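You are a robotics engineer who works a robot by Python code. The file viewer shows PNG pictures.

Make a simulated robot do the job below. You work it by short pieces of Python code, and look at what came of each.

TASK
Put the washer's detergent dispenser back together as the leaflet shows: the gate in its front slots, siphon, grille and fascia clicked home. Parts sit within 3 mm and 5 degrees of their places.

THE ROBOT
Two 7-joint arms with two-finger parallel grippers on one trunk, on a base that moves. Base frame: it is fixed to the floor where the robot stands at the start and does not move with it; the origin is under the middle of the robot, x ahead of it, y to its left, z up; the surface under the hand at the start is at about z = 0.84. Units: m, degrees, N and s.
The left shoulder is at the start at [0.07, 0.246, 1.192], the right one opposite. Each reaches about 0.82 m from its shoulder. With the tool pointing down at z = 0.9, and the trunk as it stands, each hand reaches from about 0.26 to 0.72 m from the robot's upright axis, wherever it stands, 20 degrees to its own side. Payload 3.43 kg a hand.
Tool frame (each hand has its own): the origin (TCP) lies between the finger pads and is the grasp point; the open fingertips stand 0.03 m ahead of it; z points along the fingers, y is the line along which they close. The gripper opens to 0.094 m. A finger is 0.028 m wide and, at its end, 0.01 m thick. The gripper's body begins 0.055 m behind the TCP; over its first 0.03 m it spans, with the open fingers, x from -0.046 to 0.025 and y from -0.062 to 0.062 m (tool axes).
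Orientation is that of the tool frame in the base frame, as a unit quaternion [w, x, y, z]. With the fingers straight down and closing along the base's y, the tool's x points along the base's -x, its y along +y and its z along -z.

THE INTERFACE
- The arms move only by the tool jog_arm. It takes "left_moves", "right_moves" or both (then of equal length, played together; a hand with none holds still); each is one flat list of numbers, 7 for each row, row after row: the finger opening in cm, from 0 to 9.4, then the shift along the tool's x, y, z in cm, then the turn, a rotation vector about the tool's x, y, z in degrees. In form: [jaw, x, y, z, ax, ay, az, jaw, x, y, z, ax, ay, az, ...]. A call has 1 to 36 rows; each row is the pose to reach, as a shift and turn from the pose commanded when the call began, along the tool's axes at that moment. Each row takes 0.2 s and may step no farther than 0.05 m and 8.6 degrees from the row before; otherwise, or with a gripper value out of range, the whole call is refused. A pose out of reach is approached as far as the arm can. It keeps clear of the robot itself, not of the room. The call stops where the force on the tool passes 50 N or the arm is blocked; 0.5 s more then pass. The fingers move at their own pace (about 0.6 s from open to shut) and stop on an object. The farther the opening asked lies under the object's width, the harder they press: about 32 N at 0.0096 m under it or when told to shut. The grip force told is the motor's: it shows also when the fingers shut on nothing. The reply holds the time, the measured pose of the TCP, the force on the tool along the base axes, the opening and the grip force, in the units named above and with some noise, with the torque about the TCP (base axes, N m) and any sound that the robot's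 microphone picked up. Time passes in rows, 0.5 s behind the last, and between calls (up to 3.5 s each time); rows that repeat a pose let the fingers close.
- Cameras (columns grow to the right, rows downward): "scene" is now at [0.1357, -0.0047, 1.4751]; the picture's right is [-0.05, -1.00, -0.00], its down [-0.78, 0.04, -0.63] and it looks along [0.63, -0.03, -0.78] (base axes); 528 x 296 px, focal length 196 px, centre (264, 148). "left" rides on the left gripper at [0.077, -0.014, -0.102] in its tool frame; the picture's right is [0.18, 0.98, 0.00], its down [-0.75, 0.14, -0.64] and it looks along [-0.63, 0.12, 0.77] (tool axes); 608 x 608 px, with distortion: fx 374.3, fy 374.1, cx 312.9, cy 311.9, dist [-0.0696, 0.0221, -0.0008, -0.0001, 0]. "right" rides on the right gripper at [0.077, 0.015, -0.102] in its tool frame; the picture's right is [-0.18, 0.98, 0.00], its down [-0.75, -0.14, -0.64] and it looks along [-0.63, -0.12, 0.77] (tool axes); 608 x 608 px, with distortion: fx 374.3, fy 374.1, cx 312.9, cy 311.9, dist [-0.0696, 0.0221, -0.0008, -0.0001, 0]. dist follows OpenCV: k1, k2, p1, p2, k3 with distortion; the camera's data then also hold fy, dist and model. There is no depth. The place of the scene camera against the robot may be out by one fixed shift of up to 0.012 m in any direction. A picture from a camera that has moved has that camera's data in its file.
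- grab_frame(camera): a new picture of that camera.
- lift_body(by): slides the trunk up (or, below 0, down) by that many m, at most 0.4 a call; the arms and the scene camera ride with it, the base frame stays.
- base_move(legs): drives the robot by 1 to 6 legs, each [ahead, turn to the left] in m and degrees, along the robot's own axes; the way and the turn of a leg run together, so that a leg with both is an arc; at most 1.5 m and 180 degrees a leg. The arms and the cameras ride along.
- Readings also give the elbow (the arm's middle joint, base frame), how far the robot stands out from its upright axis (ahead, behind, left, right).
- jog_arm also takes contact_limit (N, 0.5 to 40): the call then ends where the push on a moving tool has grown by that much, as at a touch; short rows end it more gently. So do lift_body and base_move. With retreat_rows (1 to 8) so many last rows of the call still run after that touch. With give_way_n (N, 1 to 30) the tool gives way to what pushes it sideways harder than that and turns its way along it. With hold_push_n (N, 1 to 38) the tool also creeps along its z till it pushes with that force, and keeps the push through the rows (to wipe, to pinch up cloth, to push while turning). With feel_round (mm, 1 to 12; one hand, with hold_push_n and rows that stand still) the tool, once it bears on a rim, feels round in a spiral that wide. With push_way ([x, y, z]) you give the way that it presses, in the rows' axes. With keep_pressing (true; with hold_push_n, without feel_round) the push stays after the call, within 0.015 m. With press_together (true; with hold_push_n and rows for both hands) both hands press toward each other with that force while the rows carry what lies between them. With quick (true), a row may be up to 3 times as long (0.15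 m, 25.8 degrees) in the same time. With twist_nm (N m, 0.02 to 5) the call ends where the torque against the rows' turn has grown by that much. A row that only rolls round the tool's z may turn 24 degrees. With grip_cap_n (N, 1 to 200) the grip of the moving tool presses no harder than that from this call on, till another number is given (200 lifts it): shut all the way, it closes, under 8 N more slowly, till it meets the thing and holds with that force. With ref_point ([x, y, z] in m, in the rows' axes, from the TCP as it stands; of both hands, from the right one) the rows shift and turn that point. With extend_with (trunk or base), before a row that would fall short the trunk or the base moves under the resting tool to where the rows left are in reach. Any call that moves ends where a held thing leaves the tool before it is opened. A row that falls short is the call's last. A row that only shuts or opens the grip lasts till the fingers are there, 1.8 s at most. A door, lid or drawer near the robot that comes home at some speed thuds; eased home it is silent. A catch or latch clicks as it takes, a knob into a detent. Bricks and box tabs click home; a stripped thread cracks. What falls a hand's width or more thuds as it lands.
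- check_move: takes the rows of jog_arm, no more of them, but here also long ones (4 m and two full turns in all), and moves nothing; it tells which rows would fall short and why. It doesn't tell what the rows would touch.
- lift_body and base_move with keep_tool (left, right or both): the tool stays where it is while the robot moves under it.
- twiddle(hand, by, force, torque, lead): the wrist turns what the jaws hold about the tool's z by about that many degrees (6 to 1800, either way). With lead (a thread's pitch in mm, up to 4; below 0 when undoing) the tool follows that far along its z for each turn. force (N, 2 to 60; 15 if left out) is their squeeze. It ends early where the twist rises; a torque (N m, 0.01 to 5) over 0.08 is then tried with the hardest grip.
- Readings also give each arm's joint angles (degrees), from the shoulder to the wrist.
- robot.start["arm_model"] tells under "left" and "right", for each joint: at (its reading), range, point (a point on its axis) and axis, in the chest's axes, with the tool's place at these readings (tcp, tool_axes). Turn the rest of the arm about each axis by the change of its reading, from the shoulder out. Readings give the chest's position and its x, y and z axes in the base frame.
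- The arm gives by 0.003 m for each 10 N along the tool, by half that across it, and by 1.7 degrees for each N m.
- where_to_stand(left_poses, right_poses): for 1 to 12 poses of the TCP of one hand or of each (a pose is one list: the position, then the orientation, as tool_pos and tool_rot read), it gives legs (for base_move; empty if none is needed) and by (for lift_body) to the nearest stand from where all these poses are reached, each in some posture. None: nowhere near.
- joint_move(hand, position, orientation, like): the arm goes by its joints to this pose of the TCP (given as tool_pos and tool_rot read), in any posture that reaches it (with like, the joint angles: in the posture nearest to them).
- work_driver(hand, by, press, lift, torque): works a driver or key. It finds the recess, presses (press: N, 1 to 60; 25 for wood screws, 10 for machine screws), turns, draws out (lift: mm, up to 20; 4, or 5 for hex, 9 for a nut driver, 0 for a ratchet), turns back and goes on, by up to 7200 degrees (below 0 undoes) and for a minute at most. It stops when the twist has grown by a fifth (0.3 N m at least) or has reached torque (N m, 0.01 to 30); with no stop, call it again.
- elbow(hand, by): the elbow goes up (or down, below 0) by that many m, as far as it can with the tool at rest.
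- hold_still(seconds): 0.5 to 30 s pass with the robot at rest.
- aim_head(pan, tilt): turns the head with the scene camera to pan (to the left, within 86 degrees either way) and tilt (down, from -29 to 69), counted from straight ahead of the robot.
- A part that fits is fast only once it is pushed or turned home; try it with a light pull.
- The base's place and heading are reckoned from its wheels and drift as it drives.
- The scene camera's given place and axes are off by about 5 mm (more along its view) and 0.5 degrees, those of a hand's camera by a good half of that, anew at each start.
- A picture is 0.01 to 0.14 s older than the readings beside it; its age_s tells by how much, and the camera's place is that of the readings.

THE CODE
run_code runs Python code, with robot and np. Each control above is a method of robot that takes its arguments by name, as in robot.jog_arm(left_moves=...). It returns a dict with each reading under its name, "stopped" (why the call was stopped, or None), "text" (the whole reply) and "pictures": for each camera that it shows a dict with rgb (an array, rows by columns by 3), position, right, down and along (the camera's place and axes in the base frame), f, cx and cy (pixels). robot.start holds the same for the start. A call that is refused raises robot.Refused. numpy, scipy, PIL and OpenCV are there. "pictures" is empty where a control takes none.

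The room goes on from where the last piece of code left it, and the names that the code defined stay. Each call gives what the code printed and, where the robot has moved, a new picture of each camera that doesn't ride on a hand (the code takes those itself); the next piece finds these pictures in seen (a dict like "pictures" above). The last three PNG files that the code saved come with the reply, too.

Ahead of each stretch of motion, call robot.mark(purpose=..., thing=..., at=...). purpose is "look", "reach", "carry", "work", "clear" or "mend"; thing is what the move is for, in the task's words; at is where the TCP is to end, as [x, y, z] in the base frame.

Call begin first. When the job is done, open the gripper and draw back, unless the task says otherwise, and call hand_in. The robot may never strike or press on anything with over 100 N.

Request:
begin()

```text
The code runs in /workdir/runs/start0.
t: 0.0
left_tool_pos: [0.5624, 0.1854, 1.1322]
left_tool_rot: [0.0, 0.0, 1.0, 0.0]
left_wrist_force: [0.0, 0.3, 0.8]
left_moment: [0.02, -0.01, 0.01]
left_width: 0.094
left_gripper_force: 0.1
left_joint angles: [147.4, 4.6, 14.9, 81.4, 10.3, -80.6, 38.0]
left_elbow: [0.2523, 0.2627, 1.4197]
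right_tool_pos: [0.3714, -0.2042, 1.1636]
right_tool_rot: [0.001, -0.002, 1.0, 0.001]
right_wrist_force: [-0.4, -0.7, 0.5]
right_moment: [0.0, 0.0, -0.02]
right_width: 0.0941
right_gripper_force: 0.0
right_joint angles: [166.8, 46.8, 37.1, 124.6, -16.9, -95.5, 78.7]
right_elbow: [0.1415, -0.444, 1.3904]
trunk travel left (down, up): [-0.772, 0.068]
robot x, y, heading: [0.0008, 0.0001, 0.0]
stands out: [0.621, 0.272, 0.322, 0.523]
chest position: [0.0006, 0.0018, 1.1919]
chest axes: [[1.0, 0.0, -0.0001], [0.0, 1.0, 0.0001], [0.0001, -0.0001, 1.0]]
head pan, tilt: [-3.1, 51.2]
at 0 s; pictures: scene
```

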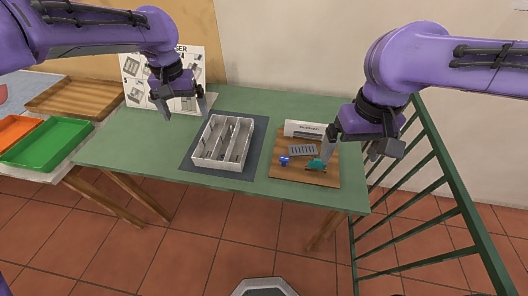

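```python
from PIL import Image
import cv2, os
print(robot.start.keys())
def show(p,name,scale=1,crop=None):
    im=Image.fromarray(p['rgb'])
    if crop: im=im.crop(crop)
    if scale!=1: im=im.resize((int(im.width*scale),int(im.height*scale)),Image.LANCZOS)
    im.save(name)
r=robot.grab_frame(camera='left'); print(r['text']); pl=r['pictures']['left']; print({k:v for k,v in pl.items() if k!='rgb'})
r=robot.grab_frame(camera='right'); pr=r['pictures']['right']
r=robot.grab_frame(camera='scene'); ps=r['pictures']['scene']; print({k:v for k,v in ps.items() if k!='rgb'})
show(pl,'l.png',1.5); show(pr,'r.png',1.5); show(ps,'s.png',4,(100,30,380,220))
print(robot.start['arm_model'])
```

```text
dict_keys(['stopped', 'text', 't', 'left_tool_pos', 'left_tool_rot', 'left_wrist_force', 'left_moment', 'left_width', 'left_gripper_force', 'left_joint angles', 'left_elbow', 'right_tool_pos', 'right_tool_rot', 'right_wrist_force', 'right_moment', 'right_width', 'right_gripper_force', 'right_joint angles', 'right_elbow', 'trunk travel left (down, up)', 'robot x, y, heading', 'stands out', 'chest position', 'chest axes', 'head pan, tilt', 'pictures', 'arm_model'])
taken
{'position': array([0.4855, 0.1684, 1.2333]), 'right': array([-0.1848,  0.9828, -0.    ]), 'down': array([0.7541, 0.1418, 0.6413]), 'along': array([ 0.6303,  0.1185, -0.7673]), 'f': 374.3, 'cx': 312.9, 'cy': 311.9, 'fy': 374.1, 'dist': array([-0.0696,  0.0221, -0.0008, -0.0001,  0.    ]), 'model': 'radial', 'age_s': 0.075}
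{'position': array([ 0.1357, -0.0047,  1.4751]), 'right': array([-5.430e-02, -9.985e-01, -1.000e-04]), 'down': array([-0.7785,  0.0423, -0.6262]), 'along': array([ 0.6253, -0.0339, -0.7796]), 'f': 195.7, 'cx': 264.0, 'cy': 148.0, 'age_s': 0.093}
{'left': {'at': [147.39, 4.62, 14.87, 81.4, 10.3, -80.63, 38.04], 'range': [[-66.0, 170.0], [-23.0, 147.0], [-147.0, 147.0], [2.0, 144.0], [-164.0, 164.0], [-164.0, 164.0], [-172.0, 172.0]], 'point': [[0.0698, 0.1771, 0.0001], [0.0698, 0.2464, 0.0001], [0.1165, 0.2533, 0.073], [0.2498, 0.2621, 0.2283], [0.3579, 0.2398, 0.2153], [0.5617, 0.185, 0.1306], [0.5617, 0.185, 0.0756]], 'axis': [[0.0, -1.0, 0.0001], [-0.8424, 0.0, 0.5388], [-0.537, -0.0806, -0.8397], [0.1742, 0.9634, -0.2039], [-0.8964, 0.2409, 0.3721], [-0.5336, -0.682, 0.5001], [-0.0002, 0.0, 1.0]], 'slides': [False, False, False, False, False, False, False], 'tcp': [0.5618, 0.185, -0.0594], 'tool_axes': [[-1.0, 0.0, -0.0002], [0.0, 1.0, 0.0], [0.0002, 0.0, -1.0]]}, 'right': {'at': [166.77, 46.84, 37.06, 124.6, -16.89, -95.51, 78.72], 'range': [[-66.0, 170.0], [-23.0, 147.0], [-147.0, 147.0], [2.0, 144.0], [-164.0, 164.0], [-164.0, 164.0], [-172.0, 172.0]], 'point': [[0.0698, -0.177, 0.0001], [0.0698, -0.2462, 0.0001], [0.0834, -0.3096, 0.0579], [0.1412, -0.4452, 0.2002], [0.2276, -0.3754, 0.2017], [0.3716, -0.204, 0.1616], [0.3717, -0.2039, 0.1066]], 'axis': [[0.0, -1.0, 0.0001], [0.9735, 0.0, -0.2288], [0.1565, -0.7294, 0.6659], [-0.4535, 0.5459, 0.7045], [0.6333, 0.7536, -0.1762], [0.8503, -0.1675, -0.499], [0.0016, 0.0011, -1.0]], 'slides': [False, False, False, False, False, False, False], 'tcp': [0.3719, -0.2038, -0.0284], 'tool_axes': [[-1.0, -0.0015, -0.0016], [-0.0015, 1.0, 0.0011], [0.0016, 0.0011, -1.0]]}}
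at 0 s; pictures: l.png, r.png, s.png
```

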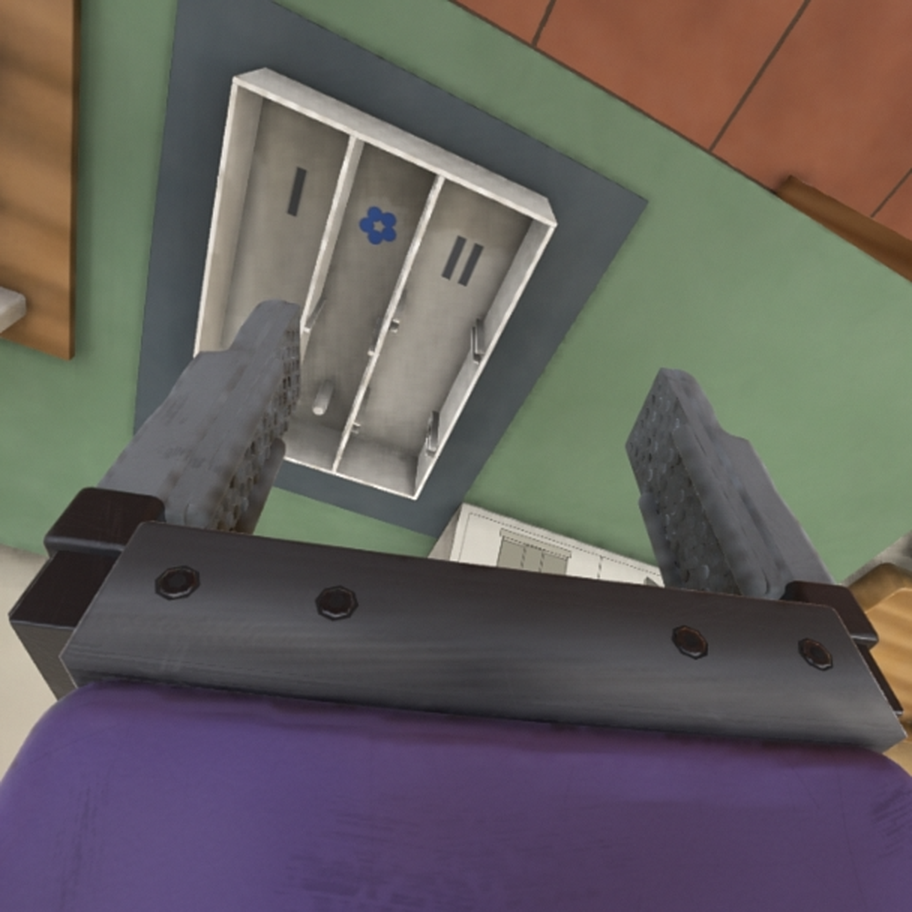

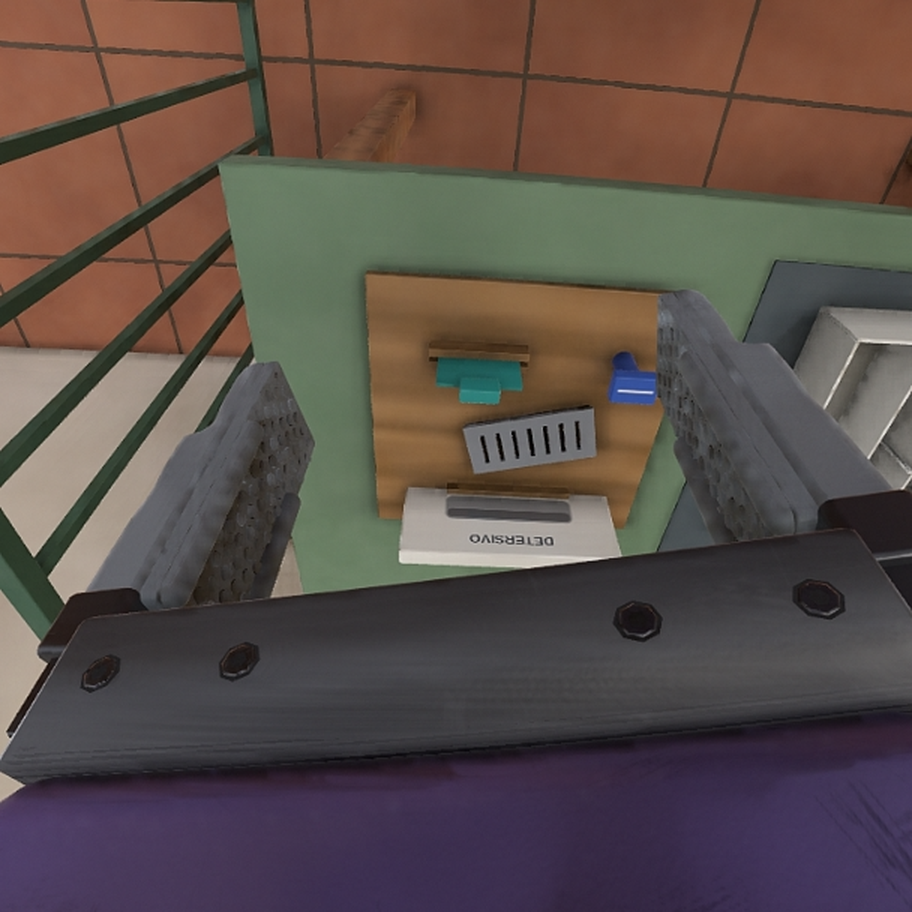

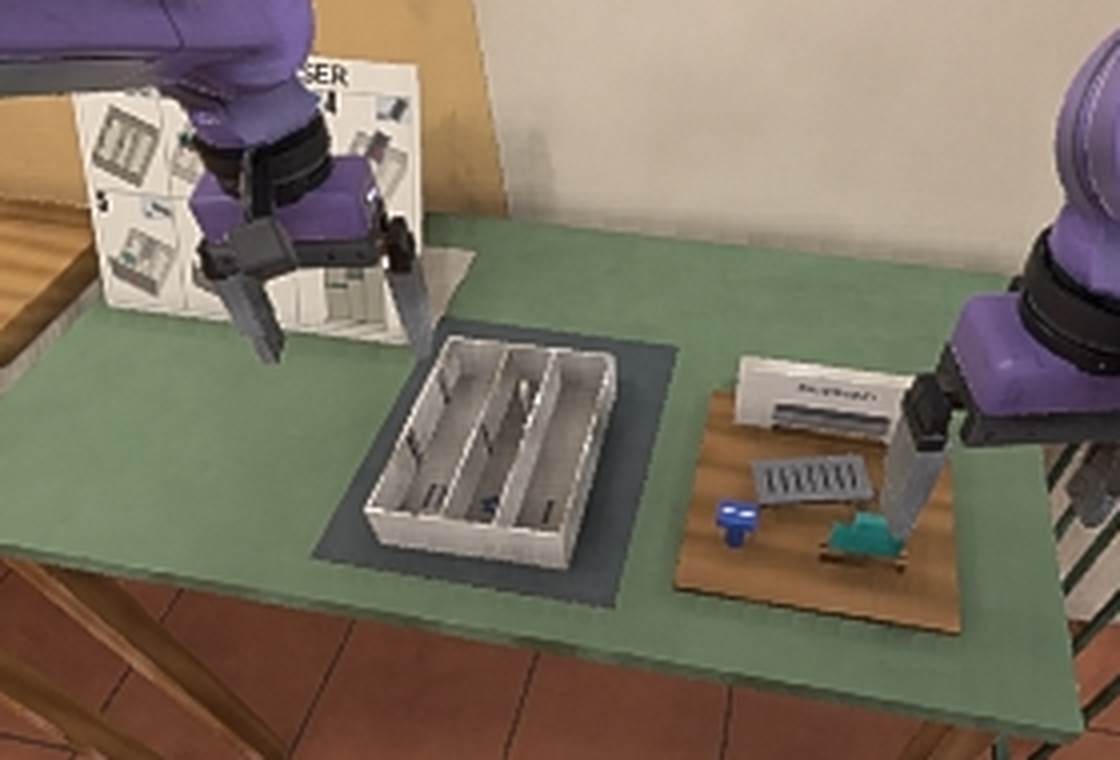

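```python
from scipy.spatial.transform import Rotation as Rot
np.set_printoptions(precision=4,suppress=True,linewidth=150)
def Kd(p):
    K=np.array([[p['f'],0,p['cx']],[0,p.get('fy',p['f']),p['cy']],[0,0,1.]])
    return K,np.array(p.get('dist',np.zeros(5)),float)
def Rc(p): return np.array([p['right'],p['down'],p['along']],float).T
def ray(p,uv):
    K,d=Kd(p); n=cv2.undistortPoints(np.array([[uv]],float),K,d)[0,0]
    v=Rc(p)@np.array([n[0],n[1],1]); return v/np.linalg.norm(v)
def onz(p,uv,z):
    v=ray(p,uv); o=np.array(p['position']); return o+v*(z-o[2])/v[2]
def proj(p,X):
    X=np.atleast_2d(X).astype(float); K,d=Kd(p)
    c=(X-np.array(p['position']))@Rc(p)
    return cv2.projectPoints(c,np.zeros(3),np.zeros(3),K,d)[0][:,0]
def tri(obs):
    A=np.zeros((3,3));b=np.zeros(3)
    for p,uv in obs:
        v=ray(p,uv);M=np.eye(3)-np.outer(v,v);A+=M;b+=M@np.array(p['position'])
    X=np.linalg.solve(A,b)
    return X,[np.round(proj(p,X)[0]-uv,1) for p,uv in obs]
for n,uv in dict(lb=(126.5,106),rb=(203,116),tnl=(73,163),tnr=(370,212),tfr=(360,100)).items(): print(n,onz(ps,uv,0.84))
for n,uv in dict(lt=(118,53),rt=(204.5,46)).items(): print(n,[onz(ps,uv,z) for z in (1.0,1.05,1.1)])
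print(onz(pl,(463/1.5,504/1.5),0.84))
# drawer top corners
print(tri([(pl,(556/1.5,224/1.5)),(ps,(100+365/4,30+511/4))]))
print(tri([(pl,(233/1.5,78/1.5)),(ps,(100+568/4,30+536/4))]))
print(tri([(pl,(416/1.5,499/1.5)),(ps,(100+450/4,30+337/4))]))
print(tri([(pl,(649/1.5,201/1.5)),(ps,(100+312/4,30+556/4))]))
def up(p,name,scale=1,crop=None):
    im=Image.fromarray(p['rgb'])
    if crop: im=im.crop(crop)
    im=im.resize((int(im.width*scale),int(im.height*scale)),Image.LANCZOS).rotate(180)
    im.save(name)
show(pl,'l.png',4,(120,30,390,350)); show(pr,'r.png',5,(240,170,460,390))
```

```text
lb [0.9533 0.6436 0.84  ]
rb [0.8574 0.2489 0.84  ]
tnl [0.6105 0.7197 0.84  ]
tnr [ 0.3559 -0.3666  0.84  ]
tfr [ 0.9367 -0.5465  0.84  ]
lt [array([1.1784, 0.6851, 1.    ]), array([1.0687, 0.6125, 1.05  ]), array([0.959 , 0.5399, 1.1   ])]
rt [array([1.2339, 0.2549, 1.    ]), array([1.1183, 0.2276, 1.05  ]), array([1.0028, 0.2003, 1.1   ])]
[0.8544 0.2315 0.84  ]
(array([0.5725, 0.238 , 0.8921]), [array([ 1.7, -0.3]), array([ 0.4, -0.1])])
(array([0.5324, 0.0533, 0.8934]), [array([-1.1,  0.8]), array([-0.2,  0.2])])
(array([0.7953, 0.1836, 0.9036]), [array([ 0.4, -0.5]), array([ 0.1, -0.2])])
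(array([0.5601, 0.3031, 0.8397]), [array([-0.6,  0. ]), array([-0.2,  0. ])])
at 0 s; pictures: l.png, r.png
```

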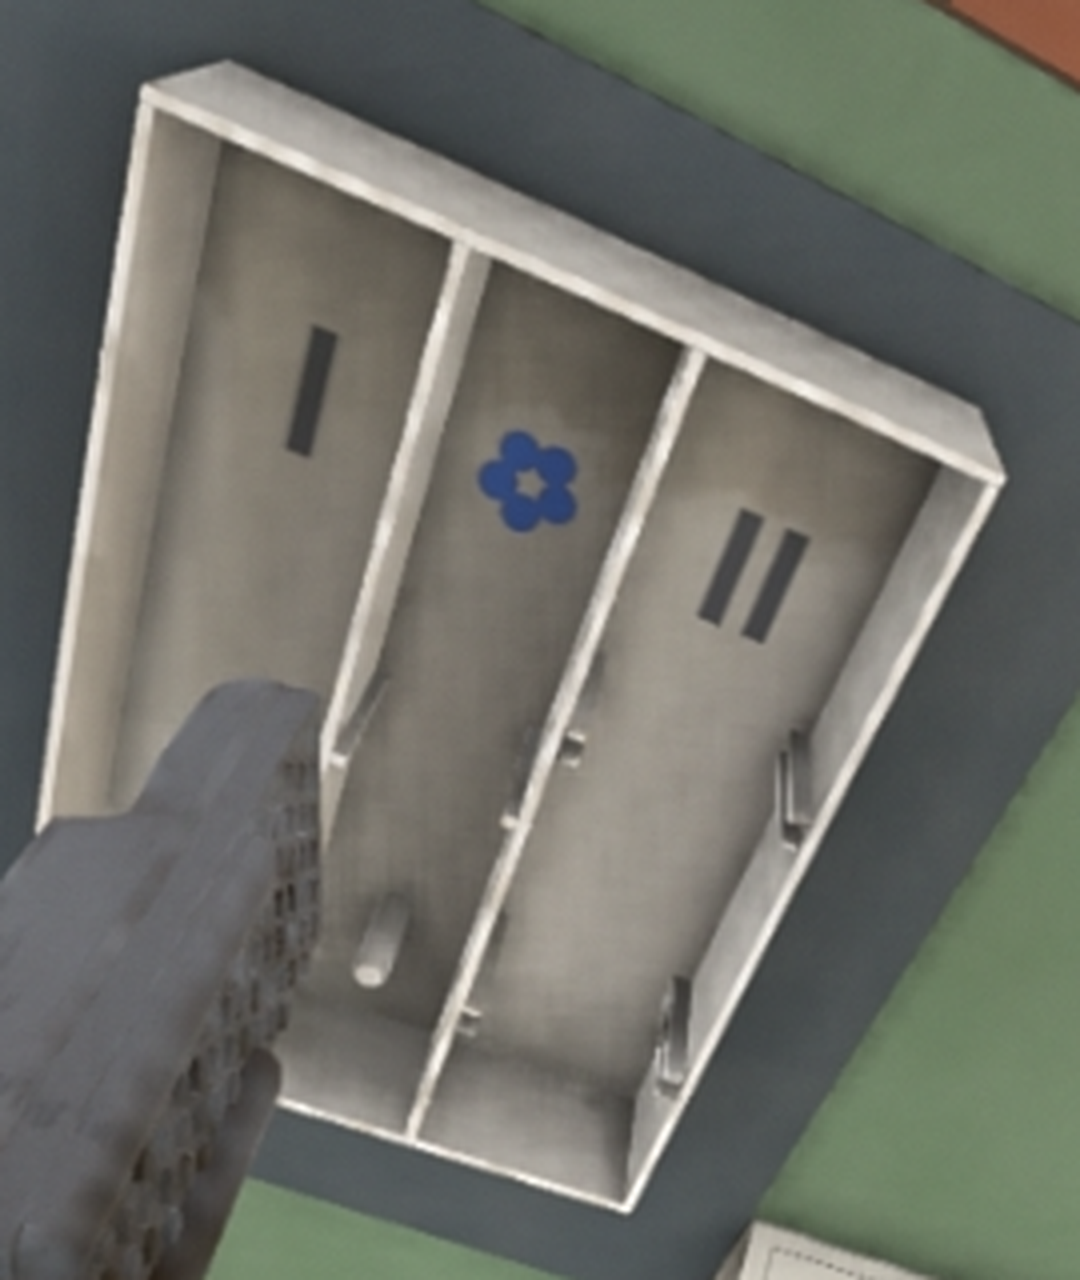

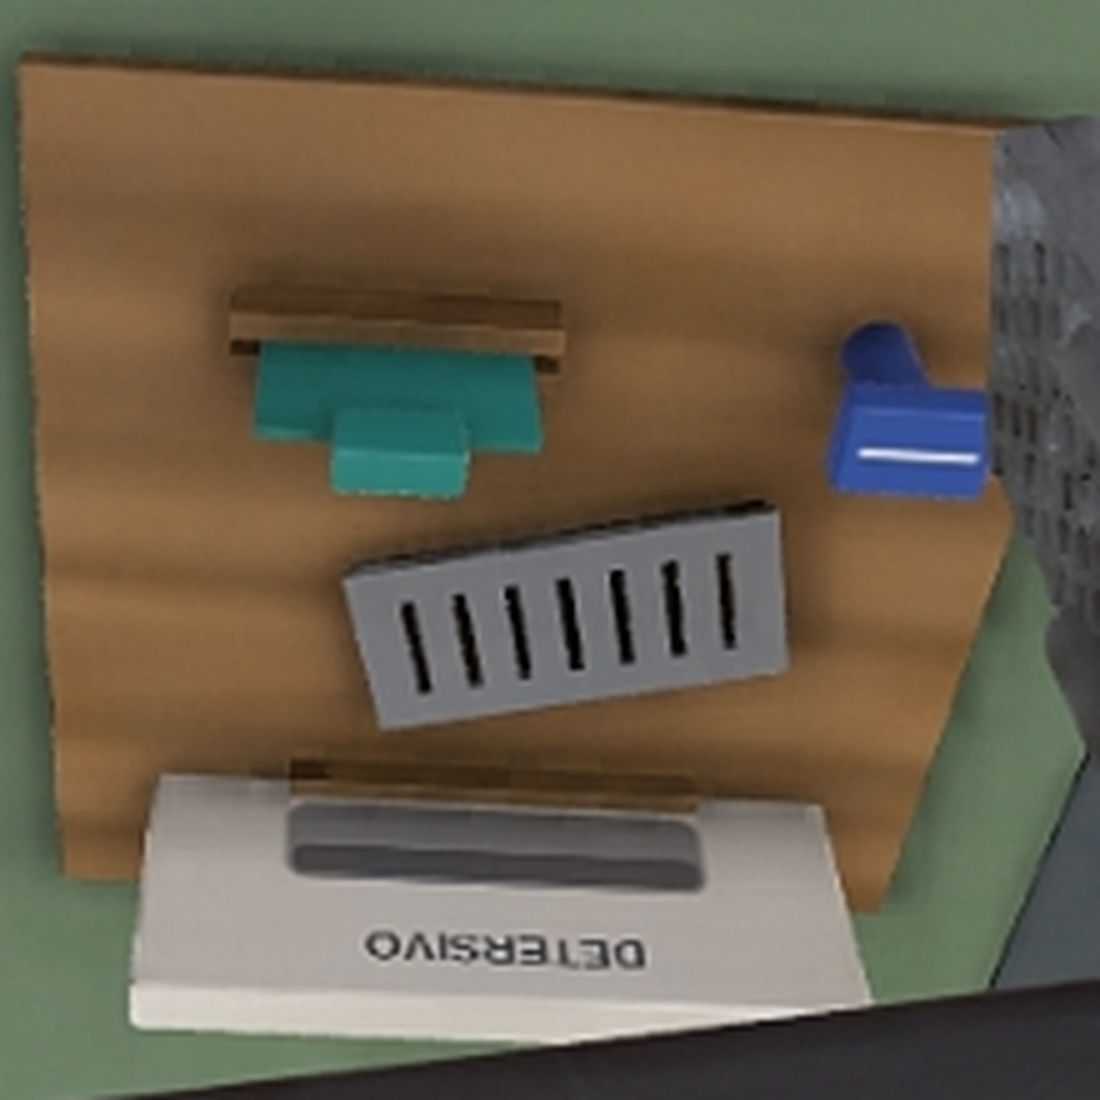

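```python
from scipy.spatial.transform import Slerp
def q2R(q): return Rot.from_quat([q[1],q[2],q[3],q[0]])
def R2q(R):
    q=R.as_quat(); return [float(q[3]),float(q[0]),float(q[1]),float(q[2])]
last=dict(robot.start)
def upd(r):
    for k,v in r.items():
        if k!='pictures': last[k]=v
    return r
def meas(h): return np.array(last[h+'_tool_pos'],float),q2R(last[h+'_tool_rot'])
cmd={h:[*meas(h),9.4] for h in('left','right')}
DOWN=q2R([0,0,1,0])
def ori(yaw=0,pitch=0,roll=0):
    # pitch>0: fingers lean forward (away from camera side)
    return Rot.from_euler('z',yaw,degrees=True)*Rot.from_euler('y',-pitch,degrees=True)*Rot.from_euler('x',roll,degrees=True)*DOWN
def path(h,wps,step=0.035,astep=7.0,n=None,smooth=0,ease=True):
    P=[cmd[h][0]];Rs=[cmd[h][1]];J=[cmd[h][2]]
    for w in wps:
        P.append(np.array(w[0],float) if w[0] is not None else P[-1]);Rs.append(w[1] if w[1] is not None else Rs[-1]);J.append(w[2] if len(w)>2 and w[2] is not None else J[-1])
    P=np.array(P)
    c=[max(np.linalg.norm(P[i+1]-P[i])/step,np.degrees((Rs[i].inv()*Rs[i+1]).magnitude())/astep,1e-3) for i in range(len(P)-1)]
    T=np.r_[0,np.cumsum(c)]
    if n is None: n=max(1,int(np.ceil(T[-1]+(1.0 if ease and T[-1]>2 else 0))))
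    w=np.ones(n)
    if ease and n>3: w[0]=w[-1]=0.5
    t=np.clip(np.cumsum(w)/w.sum()*T[-1],0,T[-1])
    pos=np.stack([np.interp(t,T,P[:,k]) for k in range(3)],1)
    for _ in range(smooth):
        q=np.vstack([P[0],pos]); pos[:-1]=0.25*q[:-2]+0.5*q[1:-1]+0.25*q[2:]
    rr=Slerp(T,Rot.concatenate(Rs))(t); jj=np.interp(t,T,J)
    return [(pos[i],rr[i],jj[i]) for i in range(n)]
def rows(h,pts):
    p0,R0,_=cmd[h];out=[]
    for p,R,j in pts:
        out+=[float(j),*(R0.inv().apply(p-p0)*100),*np.degrees((R0.inv()*R).as_rotvec())]
    return [float(x) for x in out]
def brief(r,hs=('left','right')):
    print('t',r.get('t'),'stopped:',r['stopped'])
    for h in hs:
        R=q2R(r[h+'_tool_rot']); e=(R*DOWN.inv()).as_euler('ZYX',degrees=True)
        print(h,r[h+'_tool_pos'],'ypr',np.round(e*[1,-1,1],1),'F',r[h+'_wrist_force'],'M',r[h+'_moment'],'w',r[h+'_width'],'g',r[h+'_gripper_force'])
    for k in r:
        if k not in robot.start: print(k,r[k])
def run(left=None,right=None,**kw):
    a={}
    if left: a['left_moves']=rows('left',left)
    if right: a['right_moves']=rows('right',right)
    r=upd(robot.jog_arm(**a,**kw))
    for h,pts in(('left',left),('right',right)):
        if pts:
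            cmd[h]=[np.array(pts[-1][0]),pts[-1][1],pts[-1][2]]
            if r['stopped'] or 'hold_push_n' in kw or 'give_way_n' in kw:
                cmd[h][0],cmd[h][1]=meas(h)
    brief(r,[h for h,pts in(('left',left),('right',right)) if pts]); return r
def chk(h,pts):
    print(robot.check_move(**{h+'_moves':rows(h,pts)})['text'])
pics={}
def grab(c,name=None):
    p=robot.grab_frame(camera=c)['pictures'][c]
    if name: pics[name]=p
    return p
camT={}
for h,p in(('left',pl),('right',pr)):
    P,R=meas(h); camT[h]=(R.inv().apply(p['position']-P),R.inv().as_matrix()@Rc(p))
print(camT)
def vcam(h,P,R):
    p=dict(pl if h=='left' else pr); p['position']=np.array(P)+R.apply(camT[h][0]); M=R.as_matrix()@camT[h][1]
    p['right'],p['down'],p['along']=M.T; return p
leaf=np.array([[0.953,0.644,0.84],[0.855,0.235,0.84],[1.0,0.2,1.1],[1.098,0.609,1.1]])
for P,R in [((0.70,0.40,1.17),ori(-8,42)),((0.72,0.42,1.17),ori(-8,44,-8)),((0.70,0.36,1.17),ori(-2,44,8)),((0.70,0.36,1.17),ori(-2,44,0))]:
    print(proj(vcam('left',P,R),leaf).round().tolist()); chk('left',[(np.array(P),R,9.4)])
```

```text
{'left': (array([ 0.0769, -0.017 , -0.1011]), array([[ 0.1848, -0.7541, -0.6303],
       [ 0.9828,  0.1418,  0.1185],
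       [ 0.    , -0.6413,  0.7673]])), 'right': (array([ 0.0763,  0.0154, -0.1022]), array([[-0.186 , -0.7536, -0.6305],
       [ 0.9826, -0.142 , -0.1202],
       [ 0.0009, -0.6418,  0.7669]]))}
[[555.0, 91.0], [184.0, -36.0], [155.0, 268.0], [466.0, 320.0]]
every row is in reach
[[619.0, 78.0], [216.0, -64.0], [172.0, 247.0], [494.0, 329.0]]
every row is in reach
[[502.0, 80.0], [140.0, -89.0], [118.0, 261.0], [425.0, 295.0]]
every row is in reach
[[558.0, 96.0], [205.0, -69.0], [158.0, 255.0], [459.0, 313.0]]
every row is in reach
at 0 s; pictures: scene
```

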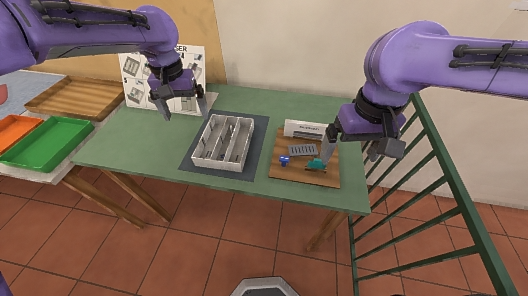

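```python
for P,a in [((0.68,0.40,1.13),(-2,36,0)),((0.69,0.42,1.12),(-8,38,0)),((0.69,0.42,1.12),(-8,38,-6)),((0.69,0.42,1.12),(-14,38,6)),((0.70,0.44,1.10),(-10,40,0))]:
    R=ori(*a)
    print(proj(vcam('left',P,R),leaf).round().tolist())
```

```text
[[496.0, 172.0], [162.0, 44.0], [116.0, 326.0], [422.0, 375.0]]
[[523.0, 153.0], [159.0, 46.0], [131.0, 328.0], [446.0, 372.0]]
[[561.0, 167.0], [200.0, 51.0], [157.0, 321.0], [468.0, 389.0]]
[[517.0, 129.0], [142.0, 58.0], [142.0, 340.0], [458.0, 357.0]]
[[527.0, 147.0], [137.0, 44.0], [122.0, 333.0], [446.0, 376.0]]
at 0 s; pictures: none, as the robot has not moved
```

```python
P=(0.69,0.42,1.16);R=ori(-14,37,4)
print(proj(vcam('left',P,R),leaf).round().tolist())
robot.mark(purpose='look',thing='leaflet',at=list(P))
r=run(left=path('left',[(P,R,9.4)]))
print(r['text'])
p=grab('left','leaf1'); up(p,'l.png',3,(100,0,560,380))
```

```text
[[524.0, 110.0], [163.0, 36.0], [154.0, 311.0], [465.0, 339.0]]
t 2.5 stopped: None
left [0.689, 0.4191, 1.1592] ypr [-13.9  37.1   4. ] F [0.3, 0.2, 0.2] M [0.01, 0.02, -0.01] w 0.094 g 0.1
left joints allow a turn about the tool's z of [190.0, -210.0]
t: 2.5
left_tool_pos: [0.689, 0.4191, 1.1592]
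left_tool_rot: [0.32, 0.104, 0.942, -0.006]
left_wrist_force: [0.3, 0.2, 0.2]
left_moment: [0.01, 0.02, -0.01]
left_width: 0.094
left_gripper_force: 0.1
left_joint angles: [141.6, 33.0, 11.2, 67.7, -11.6, -46.4, -9.3]
left_elbow: [0.2451, 0.3992, 1.3689]
right_tool_pos: [0.3716, -0.2044, 1.1635]
right_tool_rot: [0.001, -0.002, 1.0, 0.001]
right_wrist_force: [0.5, 0.0, -0.1]
right_moment: [0.0, -0.03, 0.02]
right_width: 0.0941
right_gripper_force: 0.0
right_joint angles: [166.7, 46.9, 37.1, 124.6, -16.9, -95.5, 78.7]
right_elbow: [0.1415, -0.444, 1.3904]
left joints allow a turn about the tool's z of: [190.0, -210.0]
trunk travel left (down, up): [-0.772, 0.068]
robot x, y, heading: [0.0008, 0.0001, 0.0]
stands out: [0.729, 0.272, 0.488, 0.523]
chest position: [0.0005, 0.0017, 1.1919]
chest axes: [[1.0, 0.0, -0.0001], [0.0, 1.0, 0.0001], [0.0001, -0.0001, 1.0]]
head pan, tilt: [-3.1, 51.2]
at 2 s; pictures: scene, l.png
```

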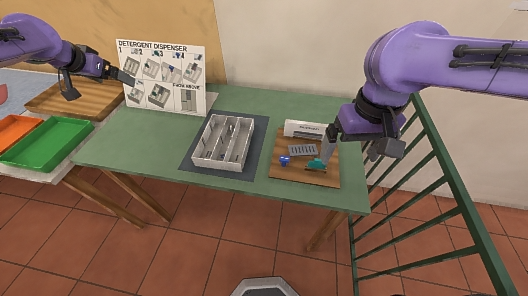

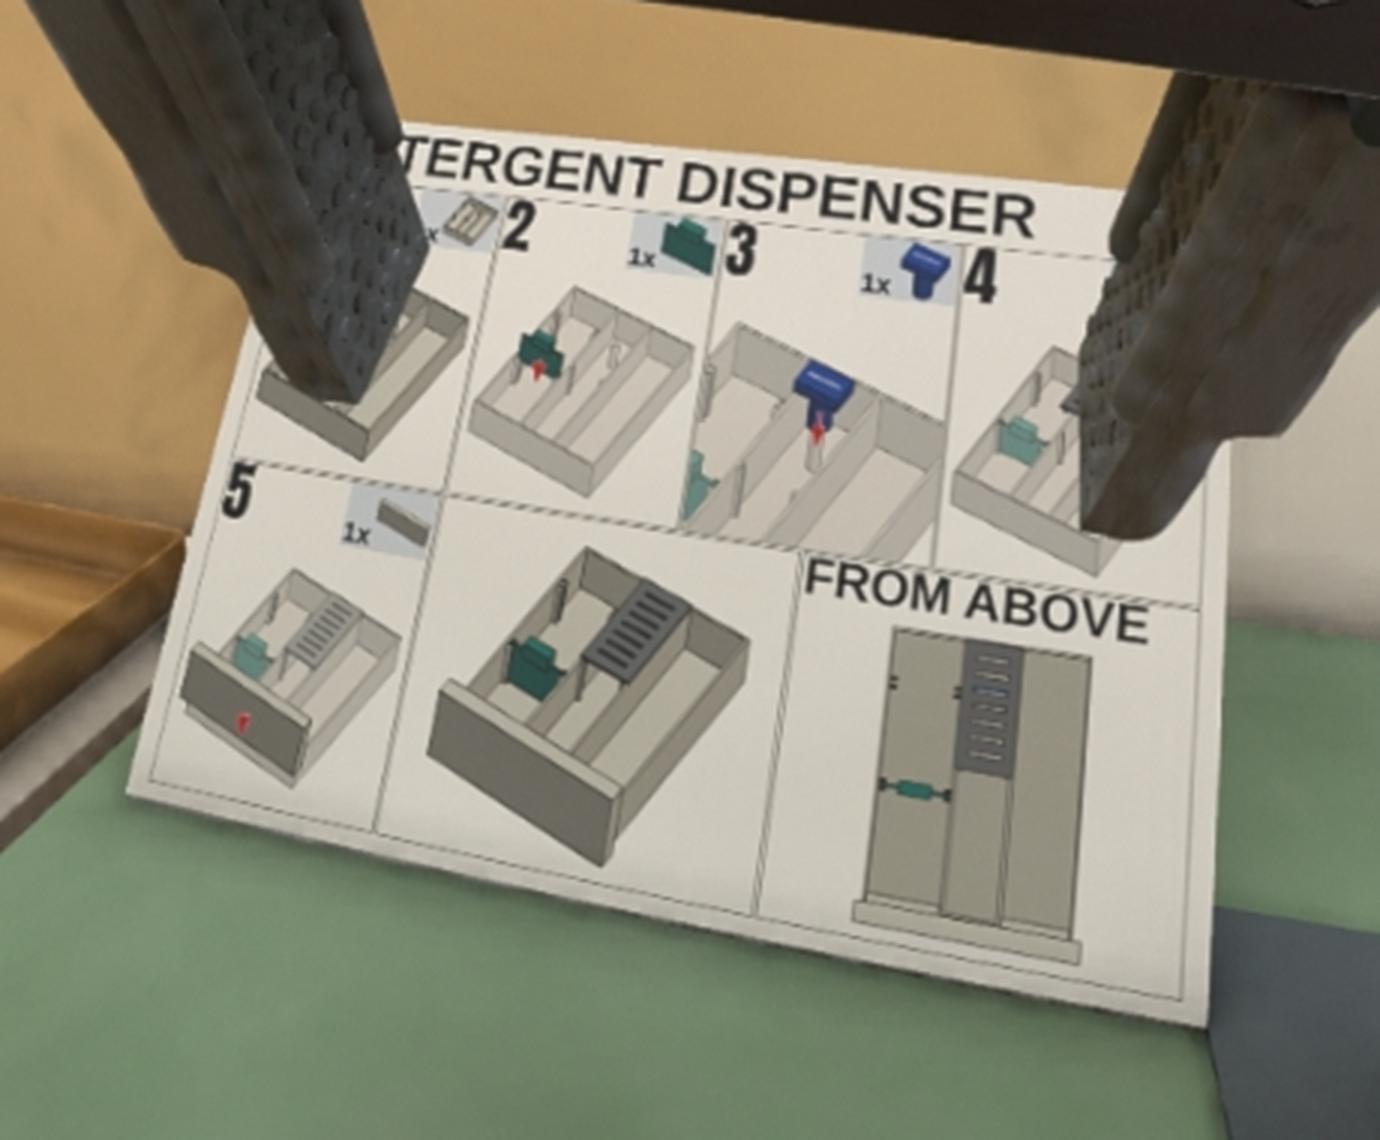

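```python
def grabn(c,name=None,n=4):
    ps_=[grab(c) for _ in range(n)]
    p=dict(ps_[-1]); p['rgb']=np.mean([q['rgb'].astype(float) for q in ps_],0).round().astype(np.uint8)
    for k in('position','right','down','along'): p[k]=np.mean([q[k] for q in ps_],0)
    if name: pics[name]=p
    return p
p=grabn('left','leaf1',6)
def u(x,y): return (560-x/3-0.5,380-y/3-0.5)
src=np.float32([u(150,780),u(1182,998),u(962,243),u(503,197)])
W=1680;H=1100
dst=np.float32([(20,H-20),(W-20,H-20),(20+(W-40)*0.75,30),(20+(W-40)*0.25,30)])
im=cv2.warpPerspective(p['rgb'],cv2.getPerspectiveTransform(src,dst),(W,H),flags=cv2.INTER_CUBIC)
Image.fromarray(im).save('leaf.png')
Image.fromarray(im[540:,420:]).resize((1890,840),Image.LANCZOS).save('leaf2.png')
s=grabn('scene','s1'); show(s,'s.png',10,(110,30,215,120))
```

```text
at 2 s; pictures: leaf.png, leaf2.png, s.png
```

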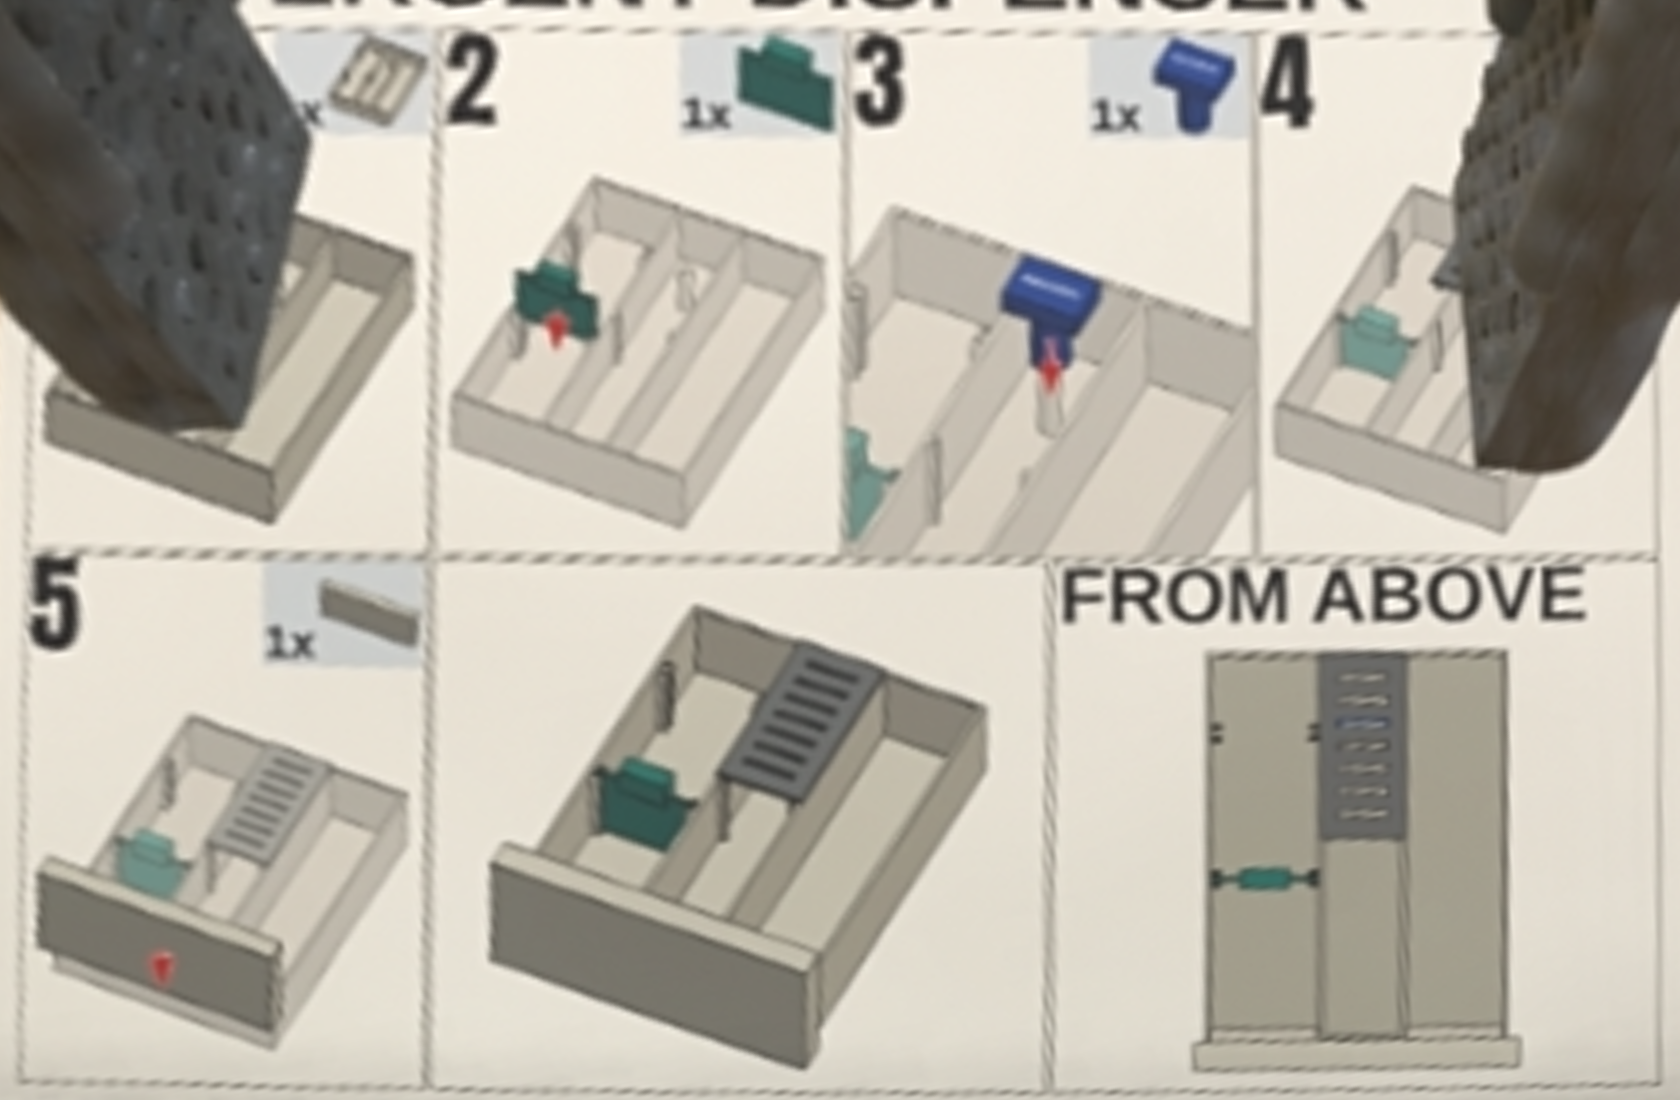

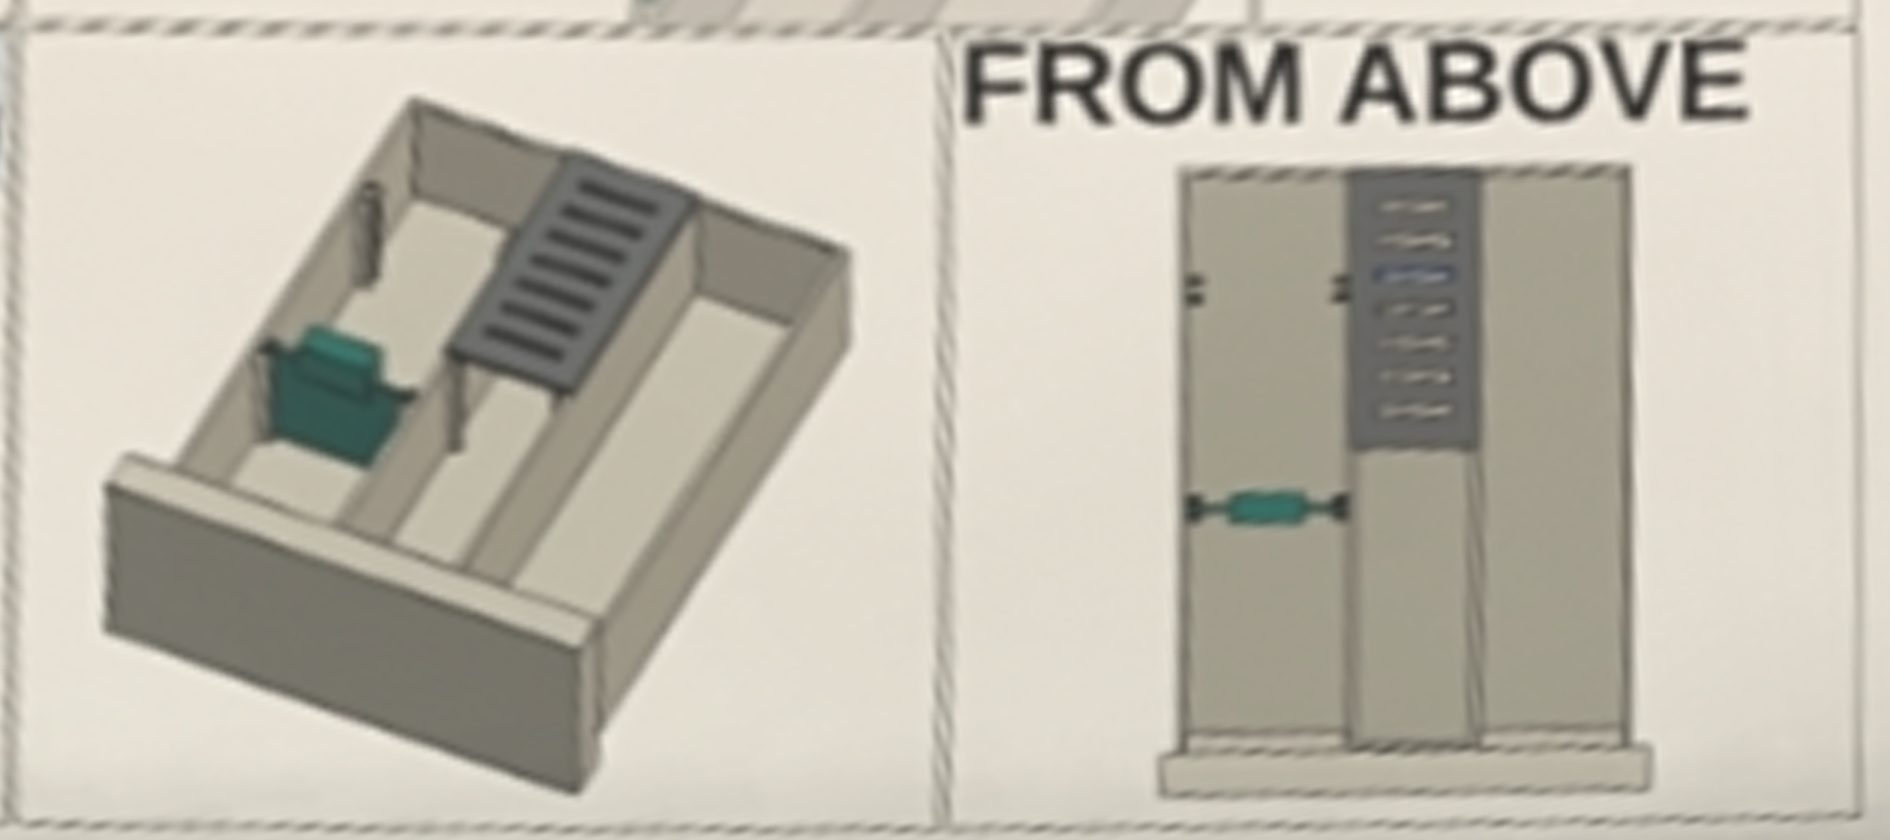

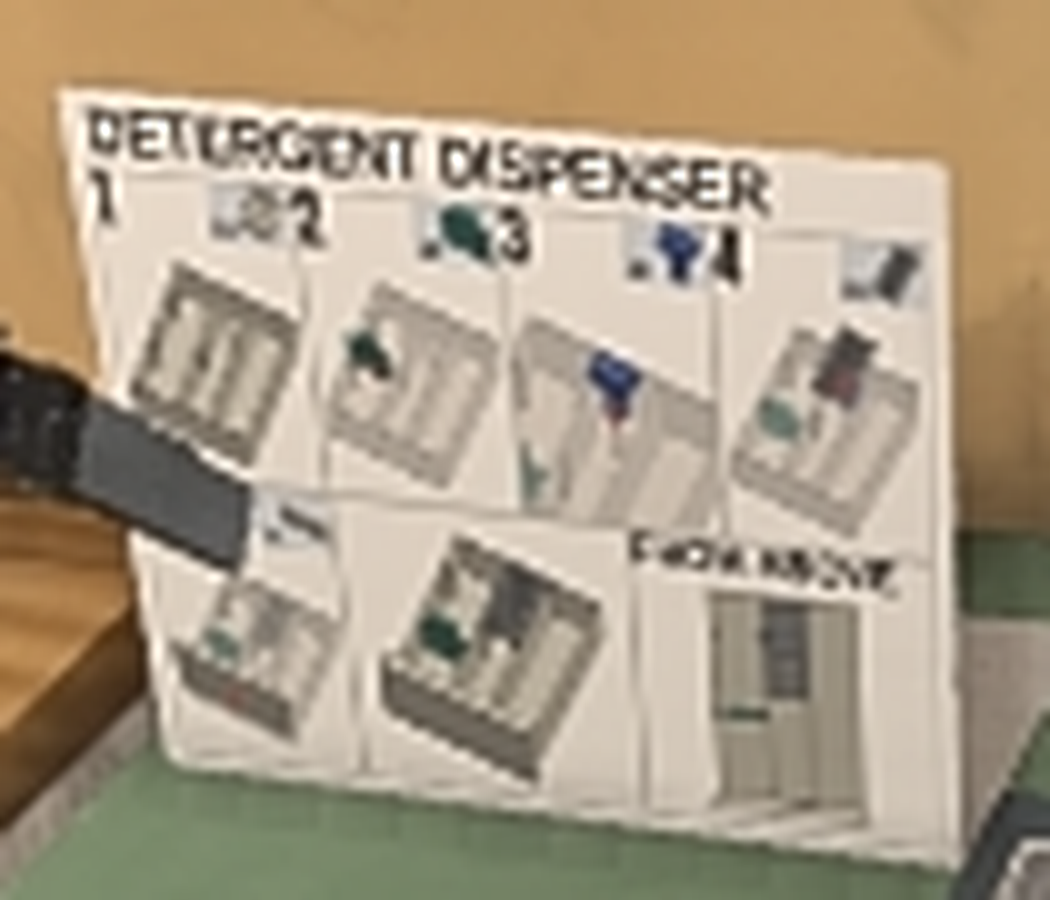

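```python
from PIL import ImageDraw
def zoom(p,name,crop,scale,pts=None,lines=None,grid=10,gamma=1):
    x0,y0,x1,y1=crop
    a=p['rgb']
    if gamma!=1: a=(255*(a/255.)**gamma).astype(np.uint8)
    im=Image.fromarray(a).crop(crop).resize((int((x1-x0)*scale),int((y1-y0)*scale)),Image.BICUBIC)
    d=ImageDraw.Draw(im)
    f=lambda uv:((uv[0]-x0+0.5)*scale,(uv[1]-y0+0.5)*scale)
    if grid:
        for x in range((x0//grid+1)*grid,x1,grid):
            X=f((x,0))[0]; d.line([(X,0),(X,8)],fill='yellow'); d.text((X-8,10),str(x),fill='yellow')
        for y in range((y0//grid+1)*grid,y1,grid):
            Y=f((0,y))[1]; d.line([(0,Y),(8,Y)],fill='yellow'); d.text((10,Y-5),str(y),fill='yellow')
    if pts is not None:
        for uv in pts:
            X,Y=f(uv); d.ellipse([X-2,Y-2,X+2,Y+2],outline='red')
    if lines is not None:
        for L in lines:
            A,B=np.array(L[0]),np.array(L[1]); uv=proj(p,[A+(B-A)*t for t in np.linspace(0,1,12)])
            d.line([f(q) for q in uv],fill=L[2] if len(L)>2 else 'red')
    im.save(name)
    return lambda X,Y:(X/scale+x0-0.5,Y/scale+y0-0.5)
r0=grabn('right','r0'); pics['l0']=pl
zr=zoom(r0,'r.png',(240,170,460,390),5); zs=zoom(s,'s.png',(180,105,350,195),9)
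```

```text
at 2 s; pictures: r.png, s.png
```

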